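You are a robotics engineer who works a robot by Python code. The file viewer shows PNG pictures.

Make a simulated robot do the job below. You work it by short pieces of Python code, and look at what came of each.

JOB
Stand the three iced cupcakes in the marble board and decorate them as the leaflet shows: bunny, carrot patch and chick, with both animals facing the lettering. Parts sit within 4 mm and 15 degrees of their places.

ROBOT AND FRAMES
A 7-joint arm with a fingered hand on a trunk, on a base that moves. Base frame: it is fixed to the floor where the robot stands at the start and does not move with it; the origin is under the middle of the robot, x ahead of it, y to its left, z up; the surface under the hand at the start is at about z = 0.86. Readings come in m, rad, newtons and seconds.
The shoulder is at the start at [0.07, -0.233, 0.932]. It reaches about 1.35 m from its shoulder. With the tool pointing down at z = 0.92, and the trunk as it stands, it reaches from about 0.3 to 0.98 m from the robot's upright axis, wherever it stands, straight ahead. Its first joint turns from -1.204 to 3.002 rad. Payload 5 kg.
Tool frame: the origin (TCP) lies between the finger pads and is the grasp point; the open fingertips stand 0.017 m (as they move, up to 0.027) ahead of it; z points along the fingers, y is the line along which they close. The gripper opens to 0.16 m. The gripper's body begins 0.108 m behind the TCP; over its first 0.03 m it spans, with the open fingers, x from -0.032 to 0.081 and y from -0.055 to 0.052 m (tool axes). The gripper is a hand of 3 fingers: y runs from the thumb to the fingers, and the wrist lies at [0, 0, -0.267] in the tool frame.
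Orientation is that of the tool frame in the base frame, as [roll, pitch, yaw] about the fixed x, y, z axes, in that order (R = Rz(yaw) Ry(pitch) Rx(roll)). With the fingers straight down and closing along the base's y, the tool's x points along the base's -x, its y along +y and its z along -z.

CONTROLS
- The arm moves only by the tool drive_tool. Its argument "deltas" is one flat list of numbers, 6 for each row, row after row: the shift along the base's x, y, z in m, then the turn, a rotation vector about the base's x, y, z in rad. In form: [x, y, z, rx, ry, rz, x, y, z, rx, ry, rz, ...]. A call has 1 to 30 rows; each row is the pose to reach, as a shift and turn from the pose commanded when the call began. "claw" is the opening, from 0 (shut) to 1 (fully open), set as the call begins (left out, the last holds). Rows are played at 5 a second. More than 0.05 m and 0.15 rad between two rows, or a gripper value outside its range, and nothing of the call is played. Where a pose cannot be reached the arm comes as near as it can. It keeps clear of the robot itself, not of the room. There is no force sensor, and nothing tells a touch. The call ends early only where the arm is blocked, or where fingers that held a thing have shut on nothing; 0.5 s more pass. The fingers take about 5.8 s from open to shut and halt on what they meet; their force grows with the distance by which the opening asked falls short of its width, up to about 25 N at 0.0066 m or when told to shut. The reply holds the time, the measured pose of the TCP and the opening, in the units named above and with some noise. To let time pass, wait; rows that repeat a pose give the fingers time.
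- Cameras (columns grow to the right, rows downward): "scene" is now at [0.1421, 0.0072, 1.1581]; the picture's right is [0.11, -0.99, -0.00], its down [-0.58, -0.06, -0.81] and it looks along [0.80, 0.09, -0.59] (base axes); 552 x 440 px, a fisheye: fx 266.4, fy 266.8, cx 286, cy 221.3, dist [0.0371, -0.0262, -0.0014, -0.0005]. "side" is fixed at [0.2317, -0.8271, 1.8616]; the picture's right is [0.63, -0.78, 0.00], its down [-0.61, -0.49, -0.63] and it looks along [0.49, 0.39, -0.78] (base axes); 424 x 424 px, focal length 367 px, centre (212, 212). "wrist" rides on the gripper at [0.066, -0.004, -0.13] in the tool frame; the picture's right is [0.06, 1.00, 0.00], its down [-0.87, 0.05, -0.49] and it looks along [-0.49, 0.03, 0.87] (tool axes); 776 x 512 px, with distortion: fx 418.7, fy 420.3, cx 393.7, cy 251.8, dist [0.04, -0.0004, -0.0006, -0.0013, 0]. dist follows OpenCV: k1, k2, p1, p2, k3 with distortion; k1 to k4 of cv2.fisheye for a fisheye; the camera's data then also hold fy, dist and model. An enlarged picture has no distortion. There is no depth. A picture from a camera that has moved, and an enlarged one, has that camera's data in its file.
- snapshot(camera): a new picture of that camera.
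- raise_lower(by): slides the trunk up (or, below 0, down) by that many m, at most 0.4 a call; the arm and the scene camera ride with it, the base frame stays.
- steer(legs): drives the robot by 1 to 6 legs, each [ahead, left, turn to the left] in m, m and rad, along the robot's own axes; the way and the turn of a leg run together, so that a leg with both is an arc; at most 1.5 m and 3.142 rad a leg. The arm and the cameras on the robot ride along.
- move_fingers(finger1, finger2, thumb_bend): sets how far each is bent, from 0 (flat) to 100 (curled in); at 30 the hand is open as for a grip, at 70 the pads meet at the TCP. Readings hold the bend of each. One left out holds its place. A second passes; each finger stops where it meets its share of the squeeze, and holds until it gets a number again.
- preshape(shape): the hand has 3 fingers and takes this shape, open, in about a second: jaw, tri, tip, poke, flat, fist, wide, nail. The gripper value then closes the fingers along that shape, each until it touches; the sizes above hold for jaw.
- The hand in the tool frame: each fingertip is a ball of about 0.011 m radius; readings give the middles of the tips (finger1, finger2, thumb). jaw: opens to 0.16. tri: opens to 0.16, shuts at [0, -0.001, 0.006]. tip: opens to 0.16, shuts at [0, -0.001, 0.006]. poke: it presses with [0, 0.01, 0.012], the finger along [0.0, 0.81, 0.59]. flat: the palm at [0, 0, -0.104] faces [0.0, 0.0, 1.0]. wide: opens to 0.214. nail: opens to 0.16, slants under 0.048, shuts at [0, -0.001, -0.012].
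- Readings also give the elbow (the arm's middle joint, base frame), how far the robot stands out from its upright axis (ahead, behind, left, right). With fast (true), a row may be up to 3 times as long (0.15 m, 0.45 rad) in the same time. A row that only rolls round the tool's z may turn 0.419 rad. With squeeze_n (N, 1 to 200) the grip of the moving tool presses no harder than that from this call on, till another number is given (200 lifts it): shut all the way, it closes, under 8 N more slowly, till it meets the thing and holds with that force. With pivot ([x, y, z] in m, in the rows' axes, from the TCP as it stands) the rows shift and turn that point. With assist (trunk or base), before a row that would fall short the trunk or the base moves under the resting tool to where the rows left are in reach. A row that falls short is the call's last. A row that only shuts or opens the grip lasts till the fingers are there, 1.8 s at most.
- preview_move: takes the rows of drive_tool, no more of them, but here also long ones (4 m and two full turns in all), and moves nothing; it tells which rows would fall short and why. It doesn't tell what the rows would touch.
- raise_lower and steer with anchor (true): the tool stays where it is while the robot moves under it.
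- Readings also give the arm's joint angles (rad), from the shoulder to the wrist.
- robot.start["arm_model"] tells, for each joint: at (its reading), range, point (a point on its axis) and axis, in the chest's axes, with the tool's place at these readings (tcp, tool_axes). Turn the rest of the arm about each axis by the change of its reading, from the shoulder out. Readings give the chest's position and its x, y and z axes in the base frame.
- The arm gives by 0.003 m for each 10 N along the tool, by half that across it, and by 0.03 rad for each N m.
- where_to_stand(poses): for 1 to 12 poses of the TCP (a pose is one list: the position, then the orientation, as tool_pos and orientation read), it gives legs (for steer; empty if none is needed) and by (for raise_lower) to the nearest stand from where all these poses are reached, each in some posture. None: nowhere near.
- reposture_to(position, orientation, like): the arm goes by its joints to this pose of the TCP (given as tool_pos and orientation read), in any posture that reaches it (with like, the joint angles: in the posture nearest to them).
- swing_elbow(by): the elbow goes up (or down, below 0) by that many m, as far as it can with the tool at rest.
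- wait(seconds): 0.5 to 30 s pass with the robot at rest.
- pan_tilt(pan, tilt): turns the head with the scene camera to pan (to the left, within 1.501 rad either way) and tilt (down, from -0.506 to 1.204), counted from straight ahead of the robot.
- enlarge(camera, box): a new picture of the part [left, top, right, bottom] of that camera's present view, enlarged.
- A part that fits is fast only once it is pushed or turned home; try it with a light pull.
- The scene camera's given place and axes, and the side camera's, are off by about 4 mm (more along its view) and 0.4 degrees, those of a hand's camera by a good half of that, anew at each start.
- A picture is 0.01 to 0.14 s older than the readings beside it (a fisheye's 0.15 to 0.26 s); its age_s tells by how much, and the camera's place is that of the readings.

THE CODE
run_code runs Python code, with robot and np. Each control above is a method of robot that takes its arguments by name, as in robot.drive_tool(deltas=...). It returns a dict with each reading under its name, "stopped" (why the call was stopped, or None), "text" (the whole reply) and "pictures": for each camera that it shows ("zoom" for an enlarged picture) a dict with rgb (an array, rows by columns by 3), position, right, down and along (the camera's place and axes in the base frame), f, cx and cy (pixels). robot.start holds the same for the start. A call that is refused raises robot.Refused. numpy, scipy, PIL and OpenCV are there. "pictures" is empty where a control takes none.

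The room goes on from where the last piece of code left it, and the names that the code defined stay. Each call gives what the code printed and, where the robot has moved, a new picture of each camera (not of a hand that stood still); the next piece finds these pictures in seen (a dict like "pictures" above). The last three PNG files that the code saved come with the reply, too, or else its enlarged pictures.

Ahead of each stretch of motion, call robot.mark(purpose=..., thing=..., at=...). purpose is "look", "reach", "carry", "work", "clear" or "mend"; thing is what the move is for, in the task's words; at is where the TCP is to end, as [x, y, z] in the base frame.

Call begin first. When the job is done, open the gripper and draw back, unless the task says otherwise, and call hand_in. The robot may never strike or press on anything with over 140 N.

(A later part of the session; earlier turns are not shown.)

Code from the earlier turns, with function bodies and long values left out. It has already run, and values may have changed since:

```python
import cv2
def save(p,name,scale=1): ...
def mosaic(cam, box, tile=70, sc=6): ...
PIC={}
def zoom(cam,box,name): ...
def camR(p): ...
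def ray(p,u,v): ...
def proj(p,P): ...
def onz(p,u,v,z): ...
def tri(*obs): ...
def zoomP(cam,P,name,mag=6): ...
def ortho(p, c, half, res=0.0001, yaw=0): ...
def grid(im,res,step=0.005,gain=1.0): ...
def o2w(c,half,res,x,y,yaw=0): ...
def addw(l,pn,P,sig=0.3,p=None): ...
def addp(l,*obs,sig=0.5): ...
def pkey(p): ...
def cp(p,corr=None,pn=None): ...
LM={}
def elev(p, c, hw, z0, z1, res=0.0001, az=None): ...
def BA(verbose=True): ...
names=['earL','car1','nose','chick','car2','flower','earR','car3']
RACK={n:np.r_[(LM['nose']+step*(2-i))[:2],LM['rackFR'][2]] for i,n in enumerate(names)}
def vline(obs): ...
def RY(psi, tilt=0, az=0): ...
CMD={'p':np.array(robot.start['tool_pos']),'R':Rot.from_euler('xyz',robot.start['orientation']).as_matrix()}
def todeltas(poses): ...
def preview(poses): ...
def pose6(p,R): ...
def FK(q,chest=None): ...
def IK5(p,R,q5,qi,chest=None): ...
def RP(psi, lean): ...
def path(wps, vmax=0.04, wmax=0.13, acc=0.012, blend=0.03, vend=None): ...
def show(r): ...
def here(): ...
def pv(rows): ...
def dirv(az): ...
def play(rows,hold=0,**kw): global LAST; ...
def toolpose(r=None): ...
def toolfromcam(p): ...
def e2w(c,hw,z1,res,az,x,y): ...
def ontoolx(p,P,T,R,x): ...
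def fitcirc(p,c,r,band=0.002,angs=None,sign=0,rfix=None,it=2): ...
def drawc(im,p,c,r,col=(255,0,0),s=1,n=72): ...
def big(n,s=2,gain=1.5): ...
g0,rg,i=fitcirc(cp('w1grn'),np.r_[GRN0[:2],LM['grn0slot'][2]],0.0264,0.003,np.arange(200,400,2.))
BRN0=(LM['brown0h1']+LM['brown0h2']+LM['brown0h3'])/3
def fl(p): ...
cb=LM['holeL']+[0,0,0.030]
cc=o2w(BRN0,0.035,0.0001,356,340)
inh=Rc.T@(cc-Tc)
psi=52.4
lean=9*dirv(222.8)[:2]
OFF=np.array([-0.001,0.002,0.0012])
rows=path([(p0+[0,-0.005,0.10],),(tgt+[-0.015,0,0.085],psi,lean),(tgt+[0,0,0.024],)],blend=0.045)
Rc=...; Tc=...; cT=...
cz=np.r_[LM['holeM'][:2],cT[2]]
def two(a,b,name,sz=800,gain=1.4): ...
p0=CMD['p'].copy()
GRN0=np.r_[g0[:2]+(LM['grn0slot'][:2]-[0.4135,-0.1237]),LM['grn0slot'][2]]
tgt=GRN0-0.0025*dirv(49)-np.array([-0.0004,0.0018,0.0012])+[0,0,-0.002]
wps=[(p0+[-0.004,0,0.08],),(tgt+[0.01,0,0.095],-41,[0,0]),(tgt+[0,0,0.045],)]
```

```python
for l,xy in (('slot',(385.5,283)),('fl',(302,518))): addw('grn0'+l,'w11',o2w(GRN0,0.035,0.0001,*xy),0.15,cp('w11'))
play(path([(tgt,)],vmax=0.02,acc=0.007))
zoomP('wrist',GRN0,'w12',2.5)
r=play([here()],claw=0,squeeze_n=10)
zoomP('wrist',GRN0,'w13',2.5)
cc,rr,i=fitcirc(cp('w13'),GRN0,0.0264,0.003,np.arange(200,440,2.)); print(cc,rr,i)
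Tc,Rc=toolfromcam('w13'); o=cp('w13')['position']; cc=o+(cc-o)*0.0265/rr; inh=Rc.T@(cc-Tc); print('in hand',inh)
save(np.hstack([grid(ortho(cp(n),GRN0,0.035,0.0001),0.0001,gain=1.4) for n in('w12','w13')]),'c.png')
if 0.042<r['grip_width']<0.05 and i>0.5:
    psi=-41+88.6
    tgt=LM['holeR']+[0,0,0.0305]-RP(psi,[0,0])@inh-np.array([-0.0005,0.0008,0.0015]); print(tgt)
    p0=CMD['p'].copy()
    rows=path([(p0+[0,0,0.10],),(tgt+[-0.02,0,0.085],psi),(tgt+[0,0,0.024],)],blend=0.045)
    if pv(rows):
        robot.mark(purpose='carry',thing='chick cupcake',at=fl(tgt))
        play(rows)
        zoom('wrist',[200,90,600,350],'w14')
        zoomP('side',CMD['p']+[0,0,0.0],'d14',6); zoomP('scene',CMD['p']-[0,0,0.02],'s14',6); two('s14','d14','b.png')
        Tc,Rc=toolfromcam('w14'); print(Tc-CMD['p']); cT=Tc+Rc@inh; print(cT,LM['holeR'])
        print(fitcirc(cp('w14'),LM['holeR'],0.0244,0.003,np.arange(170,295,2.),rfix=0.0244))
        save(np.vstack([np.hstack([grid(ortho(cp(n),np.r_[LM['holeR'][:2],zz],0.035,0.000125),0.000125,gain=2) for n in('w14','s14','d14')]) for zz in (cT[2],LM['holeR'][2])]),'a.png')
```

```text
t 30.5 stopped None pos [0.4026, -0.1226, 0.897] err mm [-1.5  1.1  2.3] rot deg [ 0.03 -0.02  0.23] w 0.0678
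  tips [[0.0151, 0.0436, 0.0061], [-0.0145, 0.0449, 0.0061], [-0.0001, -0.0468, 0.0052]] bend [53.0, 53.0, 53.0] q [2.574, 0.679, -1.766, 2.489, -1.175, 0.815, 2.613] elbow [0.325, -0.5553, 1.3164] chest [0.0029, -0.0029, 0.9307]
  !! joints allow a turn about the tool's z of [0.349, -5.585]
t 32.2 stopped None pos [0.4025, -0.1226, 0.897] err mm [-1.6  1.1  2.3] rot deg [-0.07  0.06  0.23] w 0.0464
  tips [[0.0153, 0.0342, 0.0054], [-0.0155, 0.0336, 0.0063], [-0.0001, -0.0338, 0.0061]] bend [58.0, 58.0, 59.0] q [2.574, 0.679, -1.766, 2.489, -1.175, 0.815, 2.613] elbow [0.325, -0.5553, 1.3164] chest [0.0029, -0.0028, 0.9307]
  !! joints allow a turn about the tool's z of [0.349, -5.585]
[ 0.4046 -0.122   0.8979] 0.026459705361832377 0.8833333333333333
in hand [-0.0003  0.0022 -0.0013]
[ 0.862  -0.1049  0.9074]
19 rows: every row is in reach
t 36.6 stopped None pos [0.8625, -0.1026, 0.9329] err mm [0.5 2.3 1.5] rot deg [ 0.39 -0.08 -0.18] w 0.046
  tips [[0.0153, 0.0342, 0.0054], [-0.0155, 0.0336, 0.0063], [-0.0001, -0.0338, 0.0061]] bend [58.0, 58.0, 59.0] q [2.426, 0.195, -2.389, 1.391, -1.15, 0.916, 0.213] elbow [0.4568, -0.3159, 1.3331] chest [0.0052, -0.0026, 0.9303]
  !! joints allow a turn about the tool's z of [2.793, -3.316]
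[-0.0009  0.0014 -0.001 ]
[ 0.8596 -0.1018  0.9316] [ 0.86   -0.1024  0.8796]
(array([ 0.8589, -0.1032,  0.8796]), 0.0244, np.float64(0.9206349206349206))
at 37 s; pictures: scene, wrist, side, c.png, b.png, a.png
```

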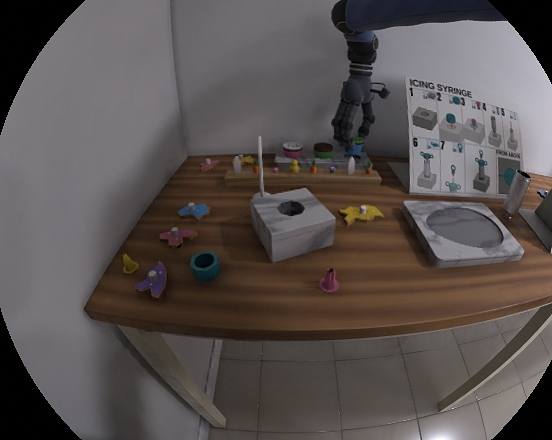

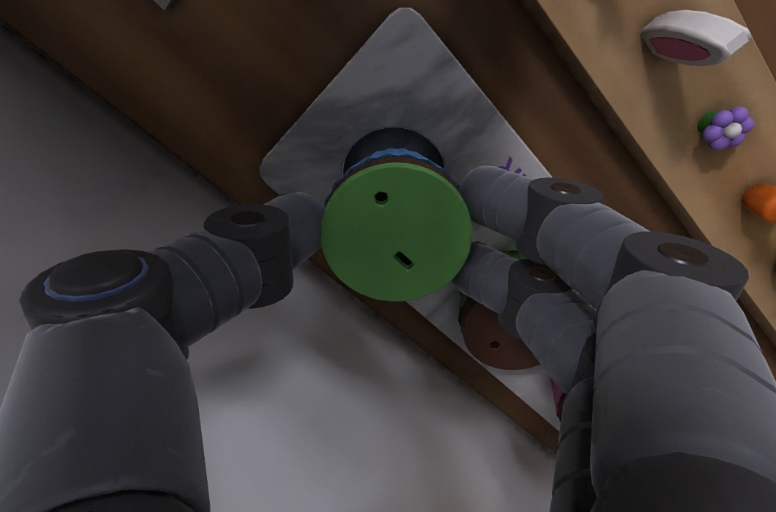

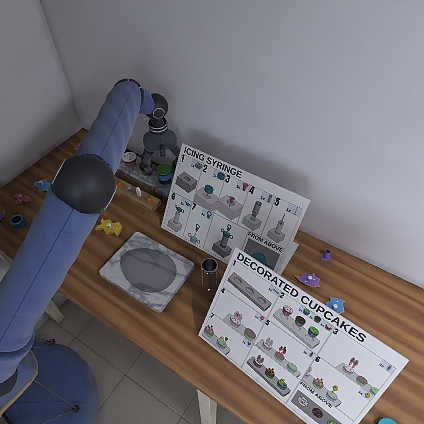

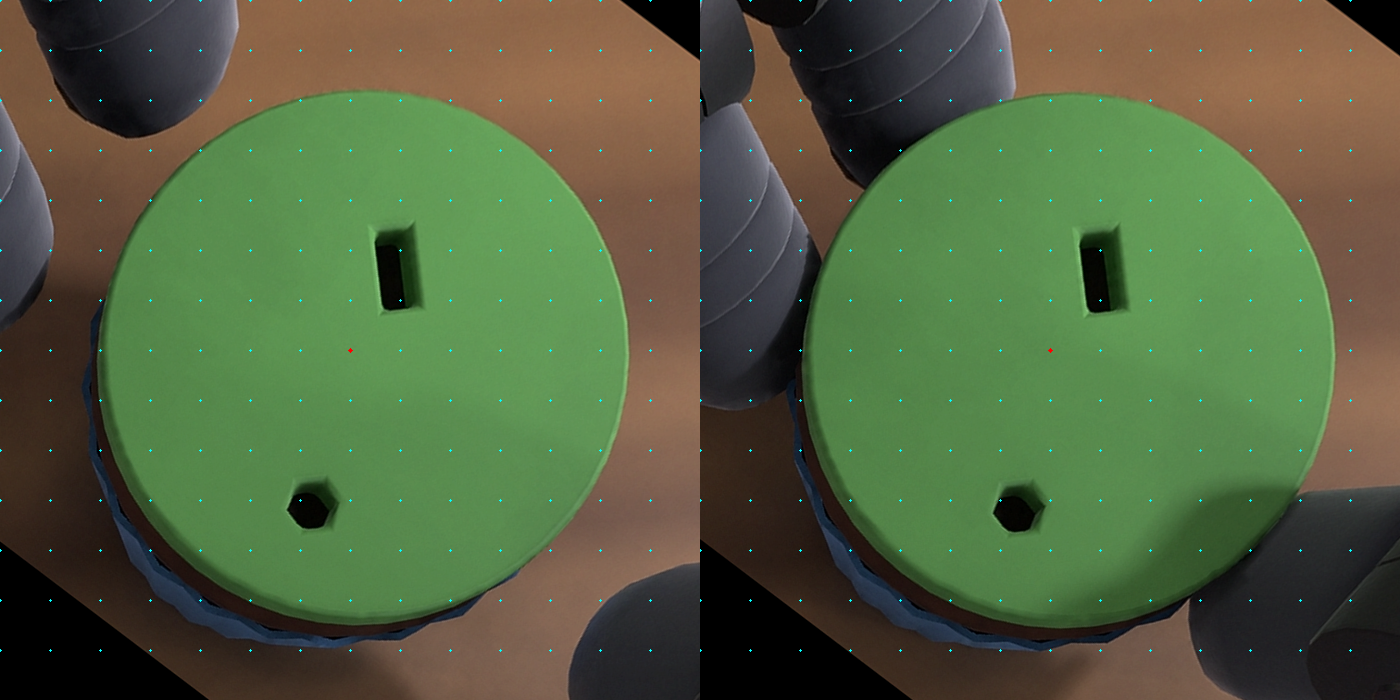

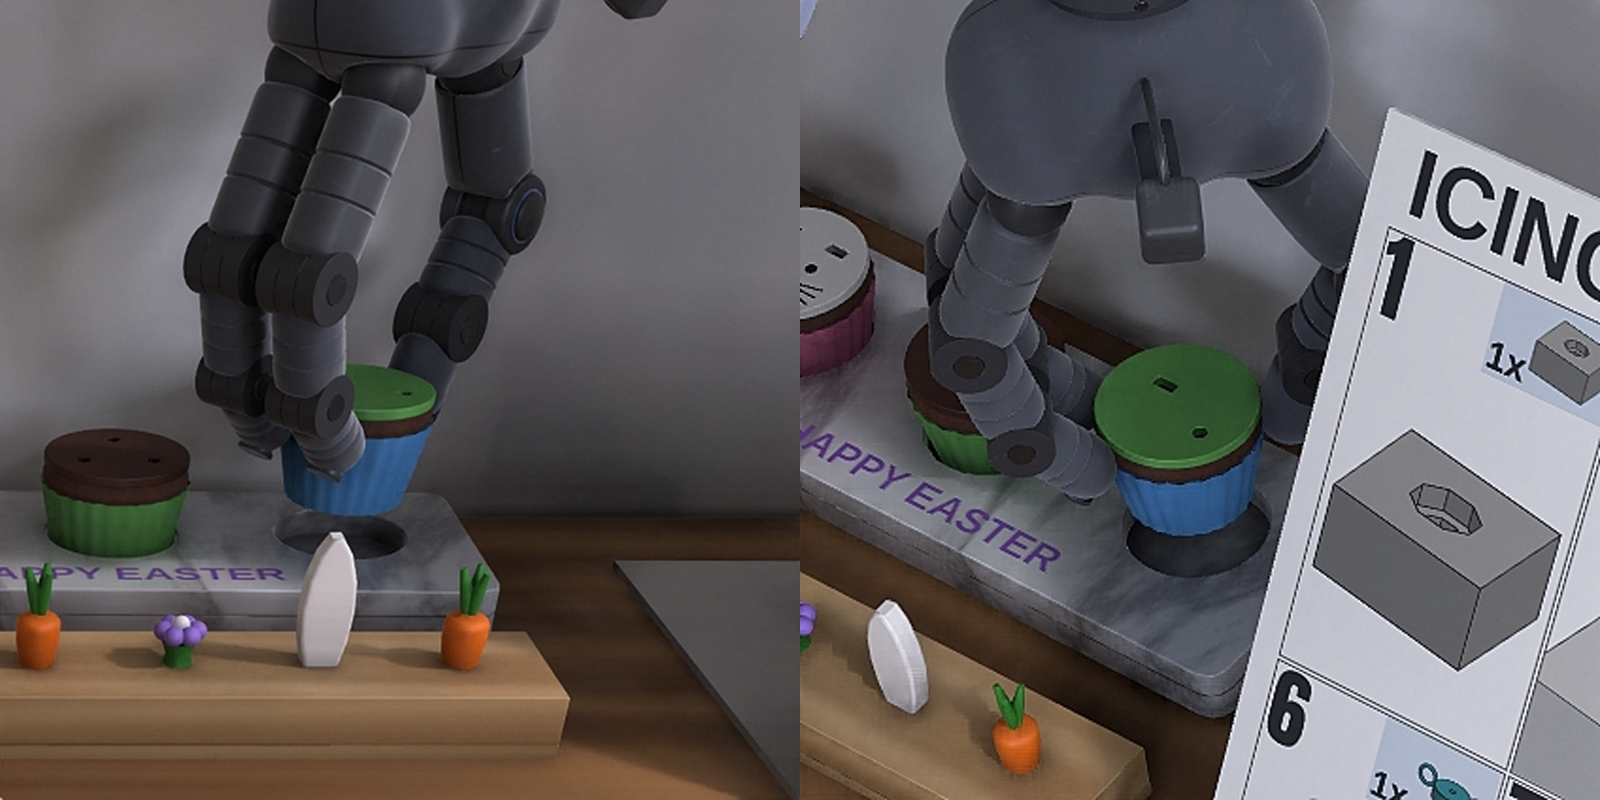

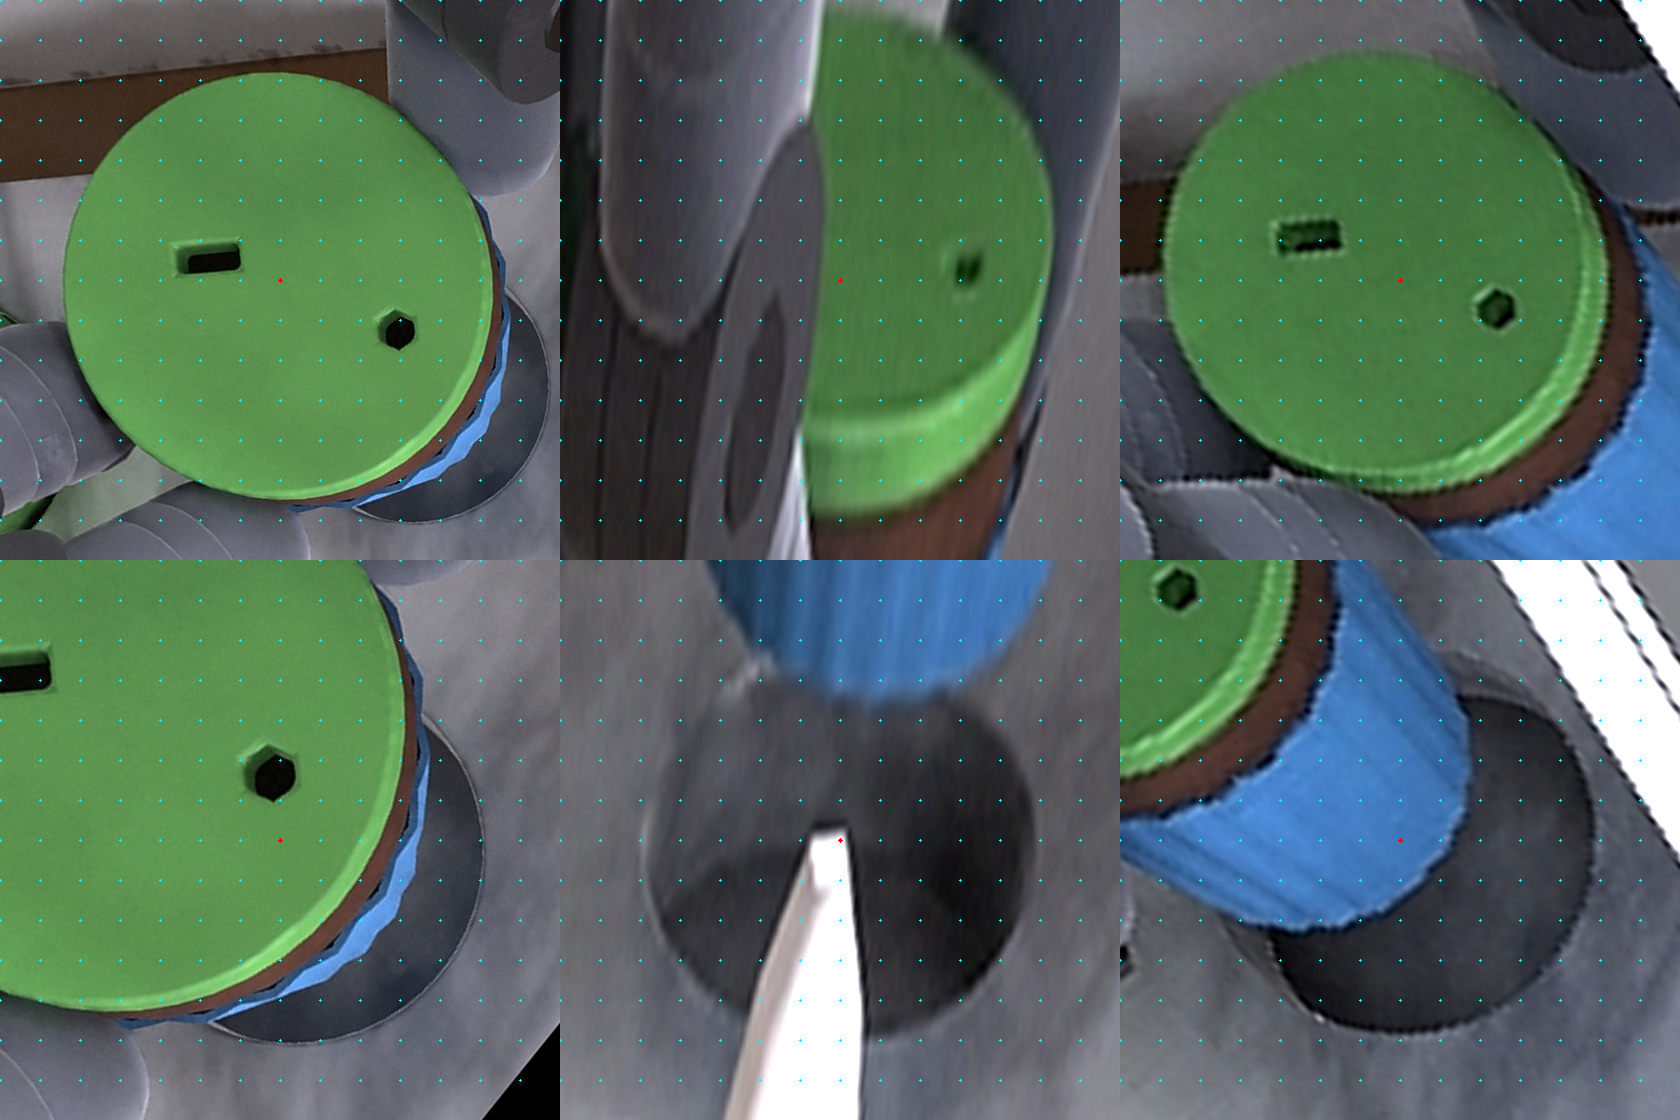

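```python
for l,xy in (('slot',(397.5,267)),('fl',(313.5,507))): addw('grn0'+l,'w12',o2w(GRN0,0.035,0.0001,*xy),0.15,cp('w12'))
cz=np.r_[LM['holeR'][:2],cT[2]]
for n,e1 in (('w14',(396,330)),('s14',(404,270)),('d14',(376,309))): addw('grnH1',n,o2w(cz,0.035,0.000125,*e1),0.25,cp(n))
addw('holeR','w14',fitcirc(cp('w14'),LM['holeR'],0.0241,0.003,np.arange(170,295,2.),rfix=0.0241)[0],0.25,cp('w14'))
addw('holeR','s14',o2w(LM['holeR'],0.035,0.000125,280,282),0.3,cp('s14'))
zoomP('wrist',RACK['earR']+[0,0.015,0.02],'w14ear',3)
tgt=CMD['p']+[-0.0009,-0.0009,-0.0248]
play(path([(tgt+[0,0,0.016],),(tgt,)],vmax=0.008,acc=0.003,blend=0.005))
zoom('wrist',[200,90,600,350],'w15')
zoomP('side',CMD['p']-[0,0,0.01],'d15',6); zoomP('scene',CMD['p']-[0,0.0,0.01],'s15',6)
print(toolfromcam('w15')[0]-CMD['p'])
two('s15','d15','b.png')
save(np.hstack([grid(ortho(cp(n),LM['holeR']+[0,0,0.0305],0.035,0.000125),0.000125,gain=2) for n in('w15','s15','d15')]),'a.png')
save(big('w14ear',2,1.5),'c.png')
```

```text
t 38.1 stopped None pos [0.8609, -0.1036, 0.9082] err mm [-0.2  2.2  1.6] rot deg [ 0.39 -0.08 -0.18] w 0.046
  tips [[0.0153, 0.0342, 0.0054], [-0.0155, 0.0336, 0.0063], [-0.0001, -0.0338, 0.0061]] bend [59.0, 58.0, 59.0] q [2.375, 0.236, -2.318, 1.41, -1.206, 0.84, 0.206] elbow [0.4743, -0.3353, 1.3127] chest [0.0052, -0.0027, 0.9301]
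  !! joints allow a turn about the tool's z of [2.793, -3.316]
[-0.0003  0.0006  0.0008]
at 38 s; pictures: scene, wrist, side, b.png, a.png, c.png
```

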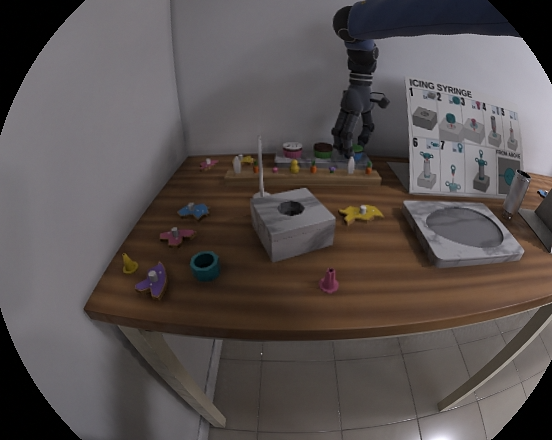

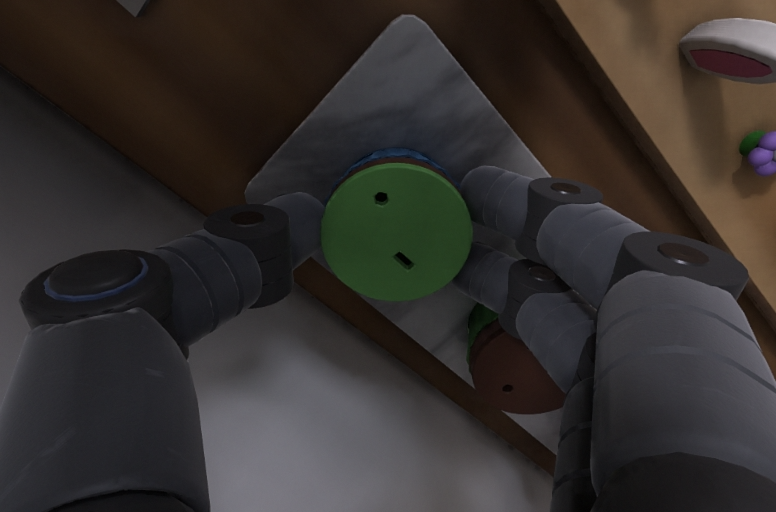

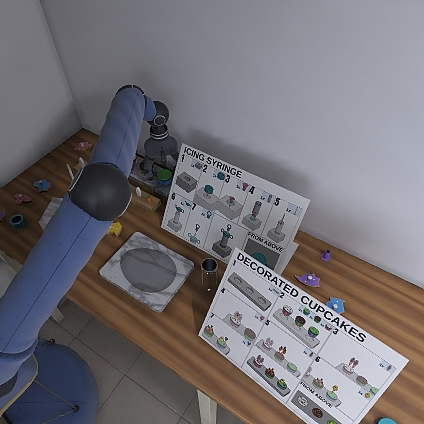

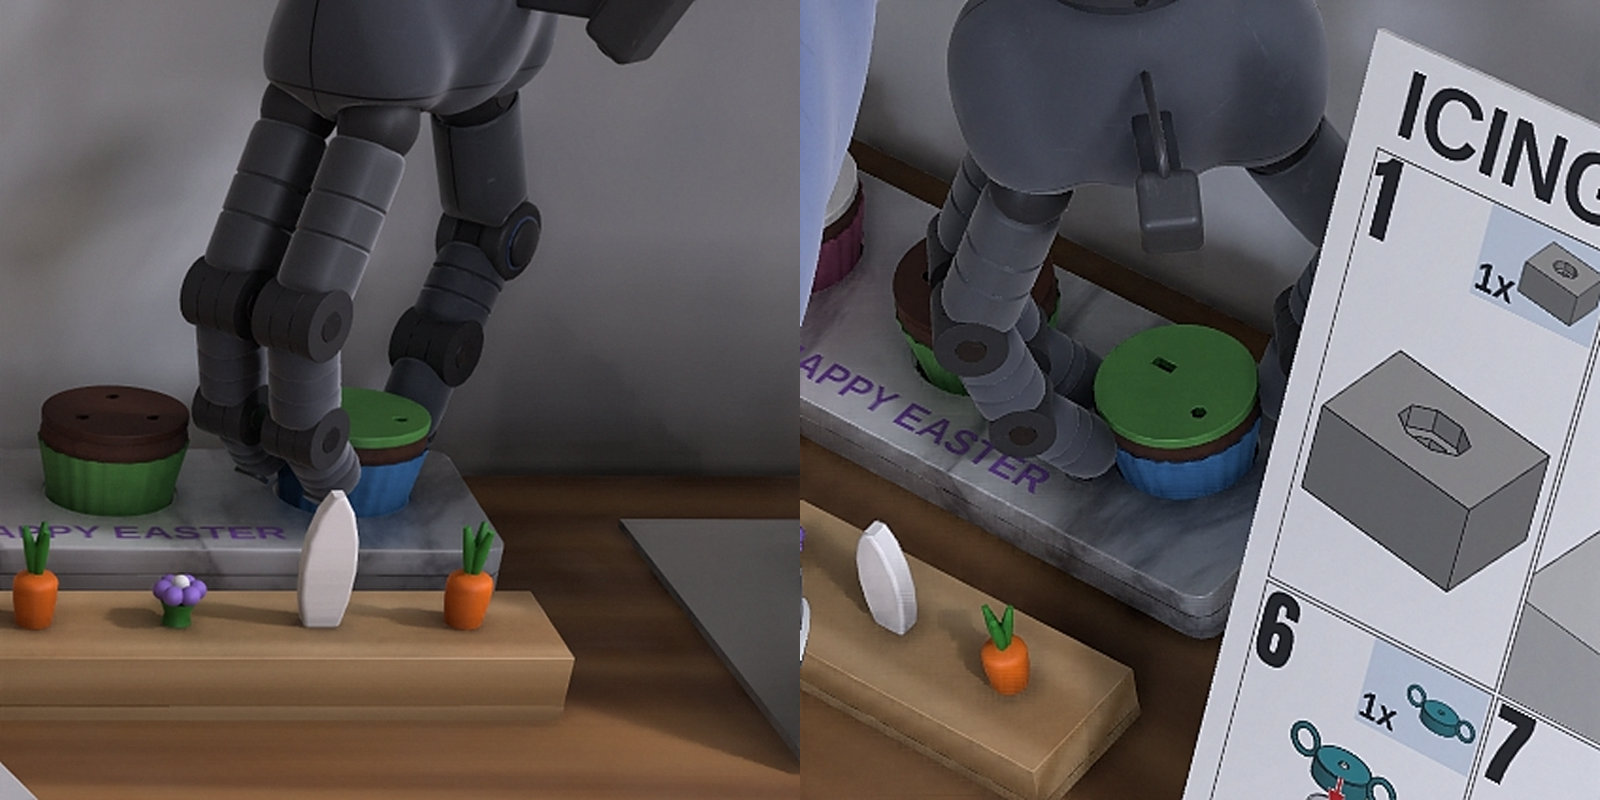

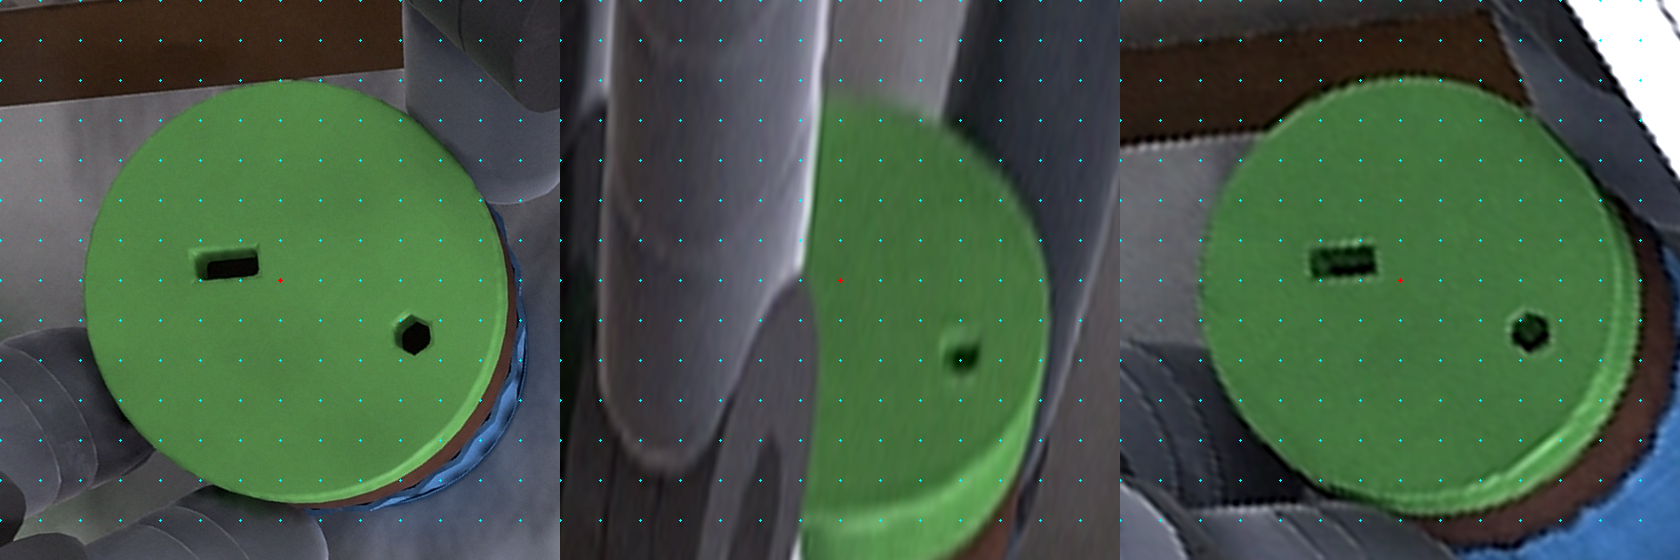

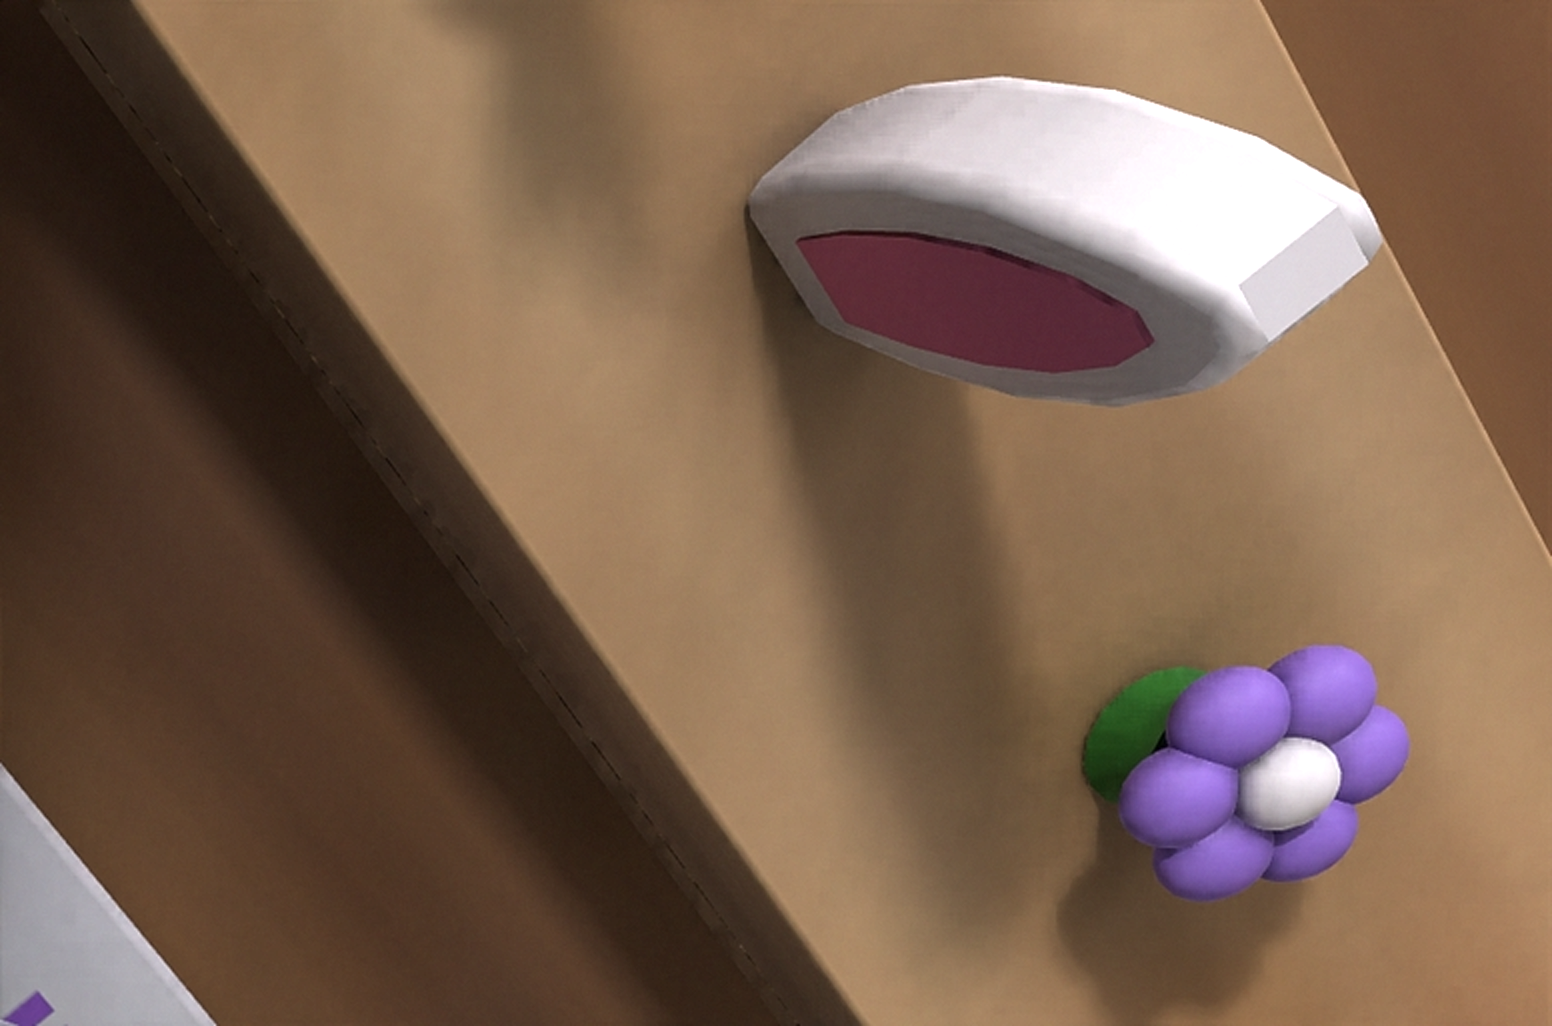

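```python
p0=CMD['p'].copy()
addp('flower',('w14ear',1289/2,784/2),sig=0.3); addp('earRtip',('w14ear',1304/2,273/2),sig=0.2)
cz=LM['holeR']+[0,0,0.0305]
for n,e1 in (('w15',(411,334)),('s15',(400,351)),('d15',(408,331))): addw('grnS1',n,o2w(cz,0.035,0.000125,*e1),0.25,cp(n))
mid=np.array([0.785,-0.075,0.99])
robot.mark(purpose='clear',thing='chick cupcake',at=fl(mid))
play([here()],claw=0.060/0.16)
play(path([(p0+[-0.004,0,0.06],),(mid,0)],blend=0.03))
LAST=robot.preshape(shape='tip'); show(LAST)
zoomP('scene',CMD['p']+[0,0,0.06],'s16',3.5); zoomP('side',CMD['p']+[0,0,0.04],'d16',4); two('s16','d16','a.png')
```

```text
t 39.3 stopped None pos [0.861, -0.1036, 0.9078] err mm [-0.1  2.2  1.2] rot deg [ 0.39 -0.08 -0.18] w 0.0595
  tips [[0.0155, 0.0406, 0.0053], [-0.0145, 0.0404, 0.0062], [-0.0002, -0.0416, 0.0047]] bend [55.0, 55.0, 55.0] q [2.375, 0.236, -2.318, 1.41, -1.206, 0.838, 0.206] elbow [0.4743, -0.3353, 1.3127] chest [0.0052, -0.0027, 0.9301]
  !! joints allow a turn about the tool's z of [2.793, -3.316]
t 42.0 stopped None pos [0.7845, -0.0736, 0.9918] err mm [-0.5  1.4  1.8] rot deg [-0.03 -0.    0.03] w 0.0595
  tips [[0.0155, 0.0406, 0.0053], [-0.0145, 0.0404, 0.0062], [-0.0004, -0.0419, 0.0054]] bend [55.0, 55.0, 55.0] q [2.517, 0.234, -2.271, 1.511, -1.257, 0.925, 1.091] elbow [0.4146, -0.3358, 1.3681] chest [0.0048, -0.0027, 0.9306]
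  !! joints allow a turn about the tool's z of [1.92, -4.189]
t 42.9 stopped None pos [0.7846, -0.0735, 0.9917] err mm [-0.4  1.5  1.7] rot deg [-0.03 -0.    0.15] w 0.1599
  tips [[0.0163, 0.0877, 0.0072], [-0.0158, 0.0882, 0.0065], [0.0001, -0.0896, 0.0059]] bend [31.0, 31.0, 31.0] q [2.517, 0.234, -2.269, 1.511, -1.257, 0.925, 1.091] elbow [0.4146, -0.3358, 1.3681] chest [0.0048, -0.0026, 0.9306]
at 43 s; pictures: scene, wrist, side, a.png
```

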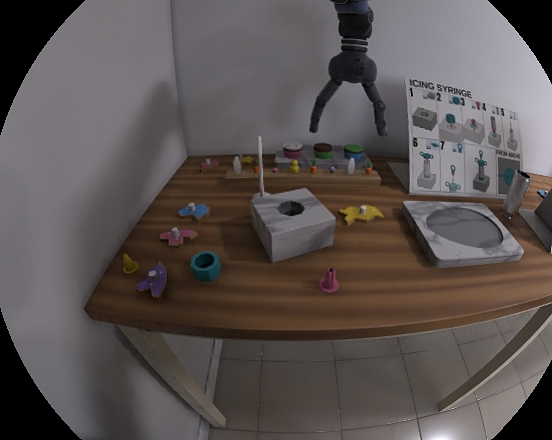

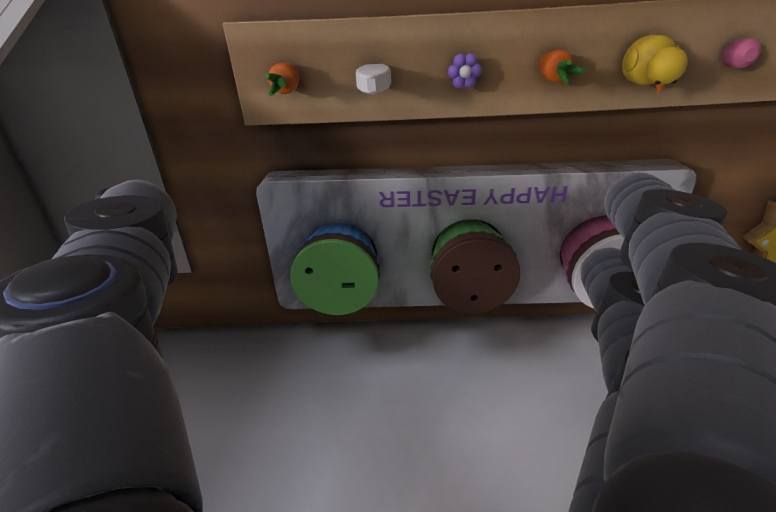

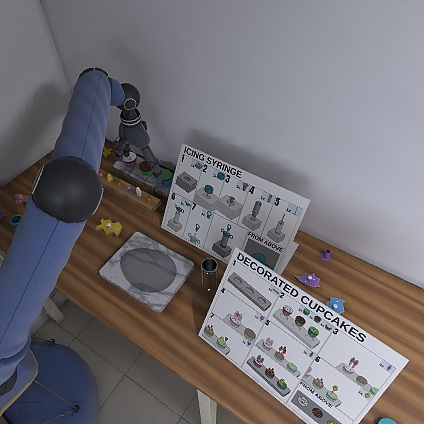

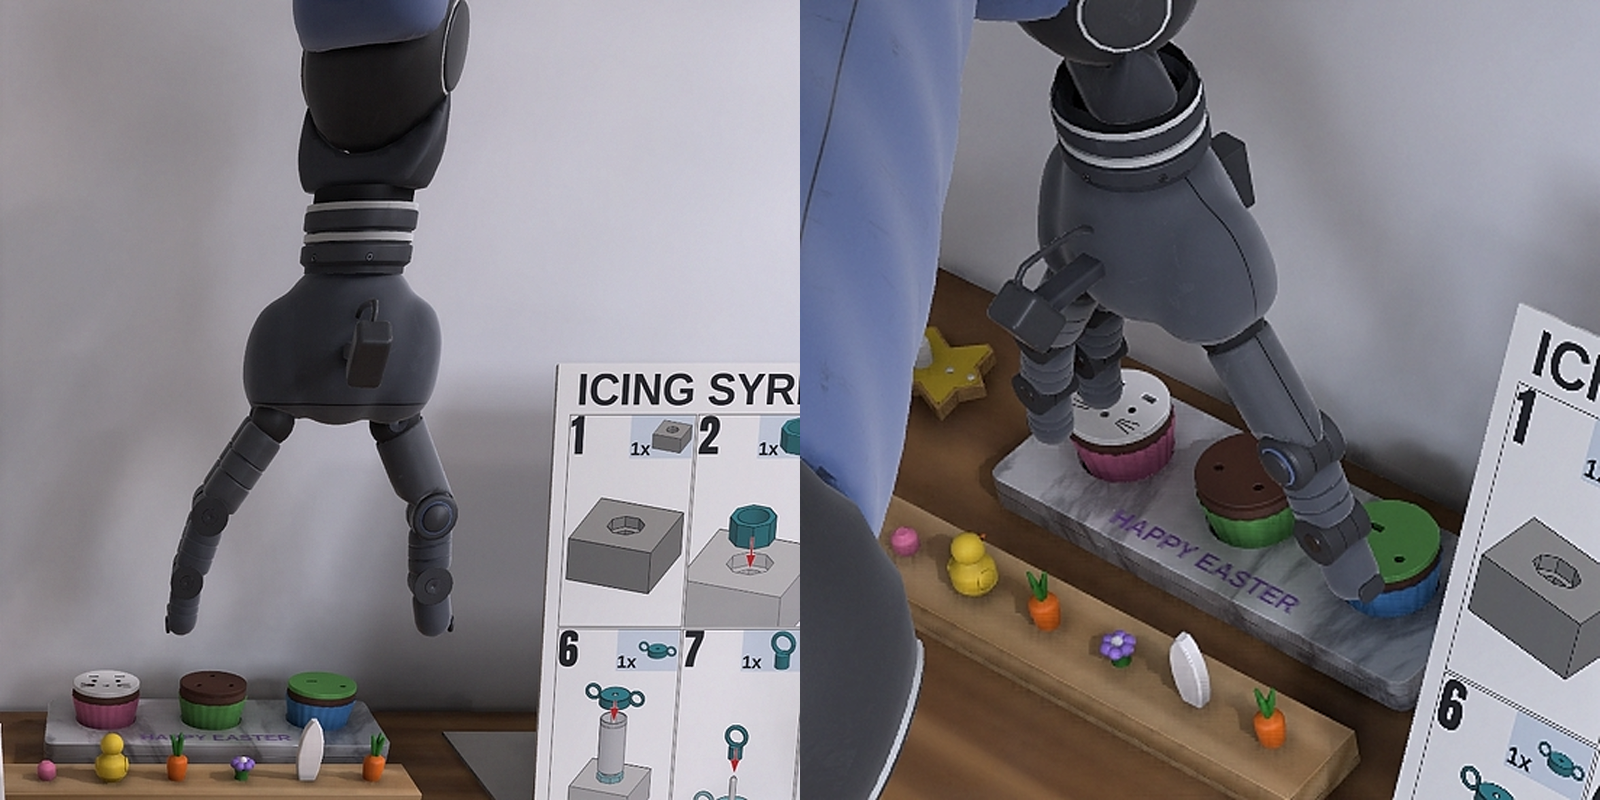

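```python
cG=LM['holeR']+[0,0,0.030]; cB=LM['holeM']+[0,0,0.030]
zoomP('wrist',cG,'w16G',4); zoomP('wrist',cB,'w16B',4)
zoomP('scene',cG+[0,0.02,0],'s16G',7); zoomP('scene',cB,'s16B',7); zoomP('side',cB,'d16B',7)
save(np.vstack([np.hstack([grid(ortho(cp(n),c,0.03,0.0001),0.0001,gain=2) for n,c in row]) for row in ([('w16B',cB),('s16B',cB),('d16B',cB)],[('w16G',cG),('s16G',cG),('d16',cG)])]),'a.png')
ims=[]
HT={'earL':0.044,'earR':0.044,'car1':0.033,'car2':0.033,'car3':0.033,'nose':0.013,'chick':0.026,'flower':0.0145}
step=(LM['nose']-LM['flower'])/3; step[2]=0
RACK={n:np.r_[(LM['nose']+step*(2-i))[:2],LM['rackFR'][2]] for i,n in enumerate(names)}
for n in names[2:]:
    zoomP('wrist',RACK[n]+[0,0,0.02],'w16'+n,5); ims.append(grid(ortho(cp('w16'+n),RACK[n]+[0,0,HT[n]],0.02,0.00008),0.00008,gain=1.4))
save(np.vstack([np.hstack(ims[:3]),np.hstack(ims[3:])]),'b.png'); print(RACK)
```

```text
{'earL': array([0.7164, 0.1898, 0.88  ]), 'car1': array([0.7213, 0.144 , 0.88  ]), 'nose': array([0.7262, 0.0982, 0.88  ]), 'chick': array([0.7311, 0.0524, 0.88  ]), 'car2': array([0.736 , 0.0066, 0.88  ]), 'flower': array([ 0.7409, -0.0392,  0.88  ]), 'earR': array([ 0.7458, -0.085 ,  0.88  ]), 'car3': array([ 0.7507, -0.1307,  0.88  ])}
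at 43 s; pictures: a.png, b.png
```

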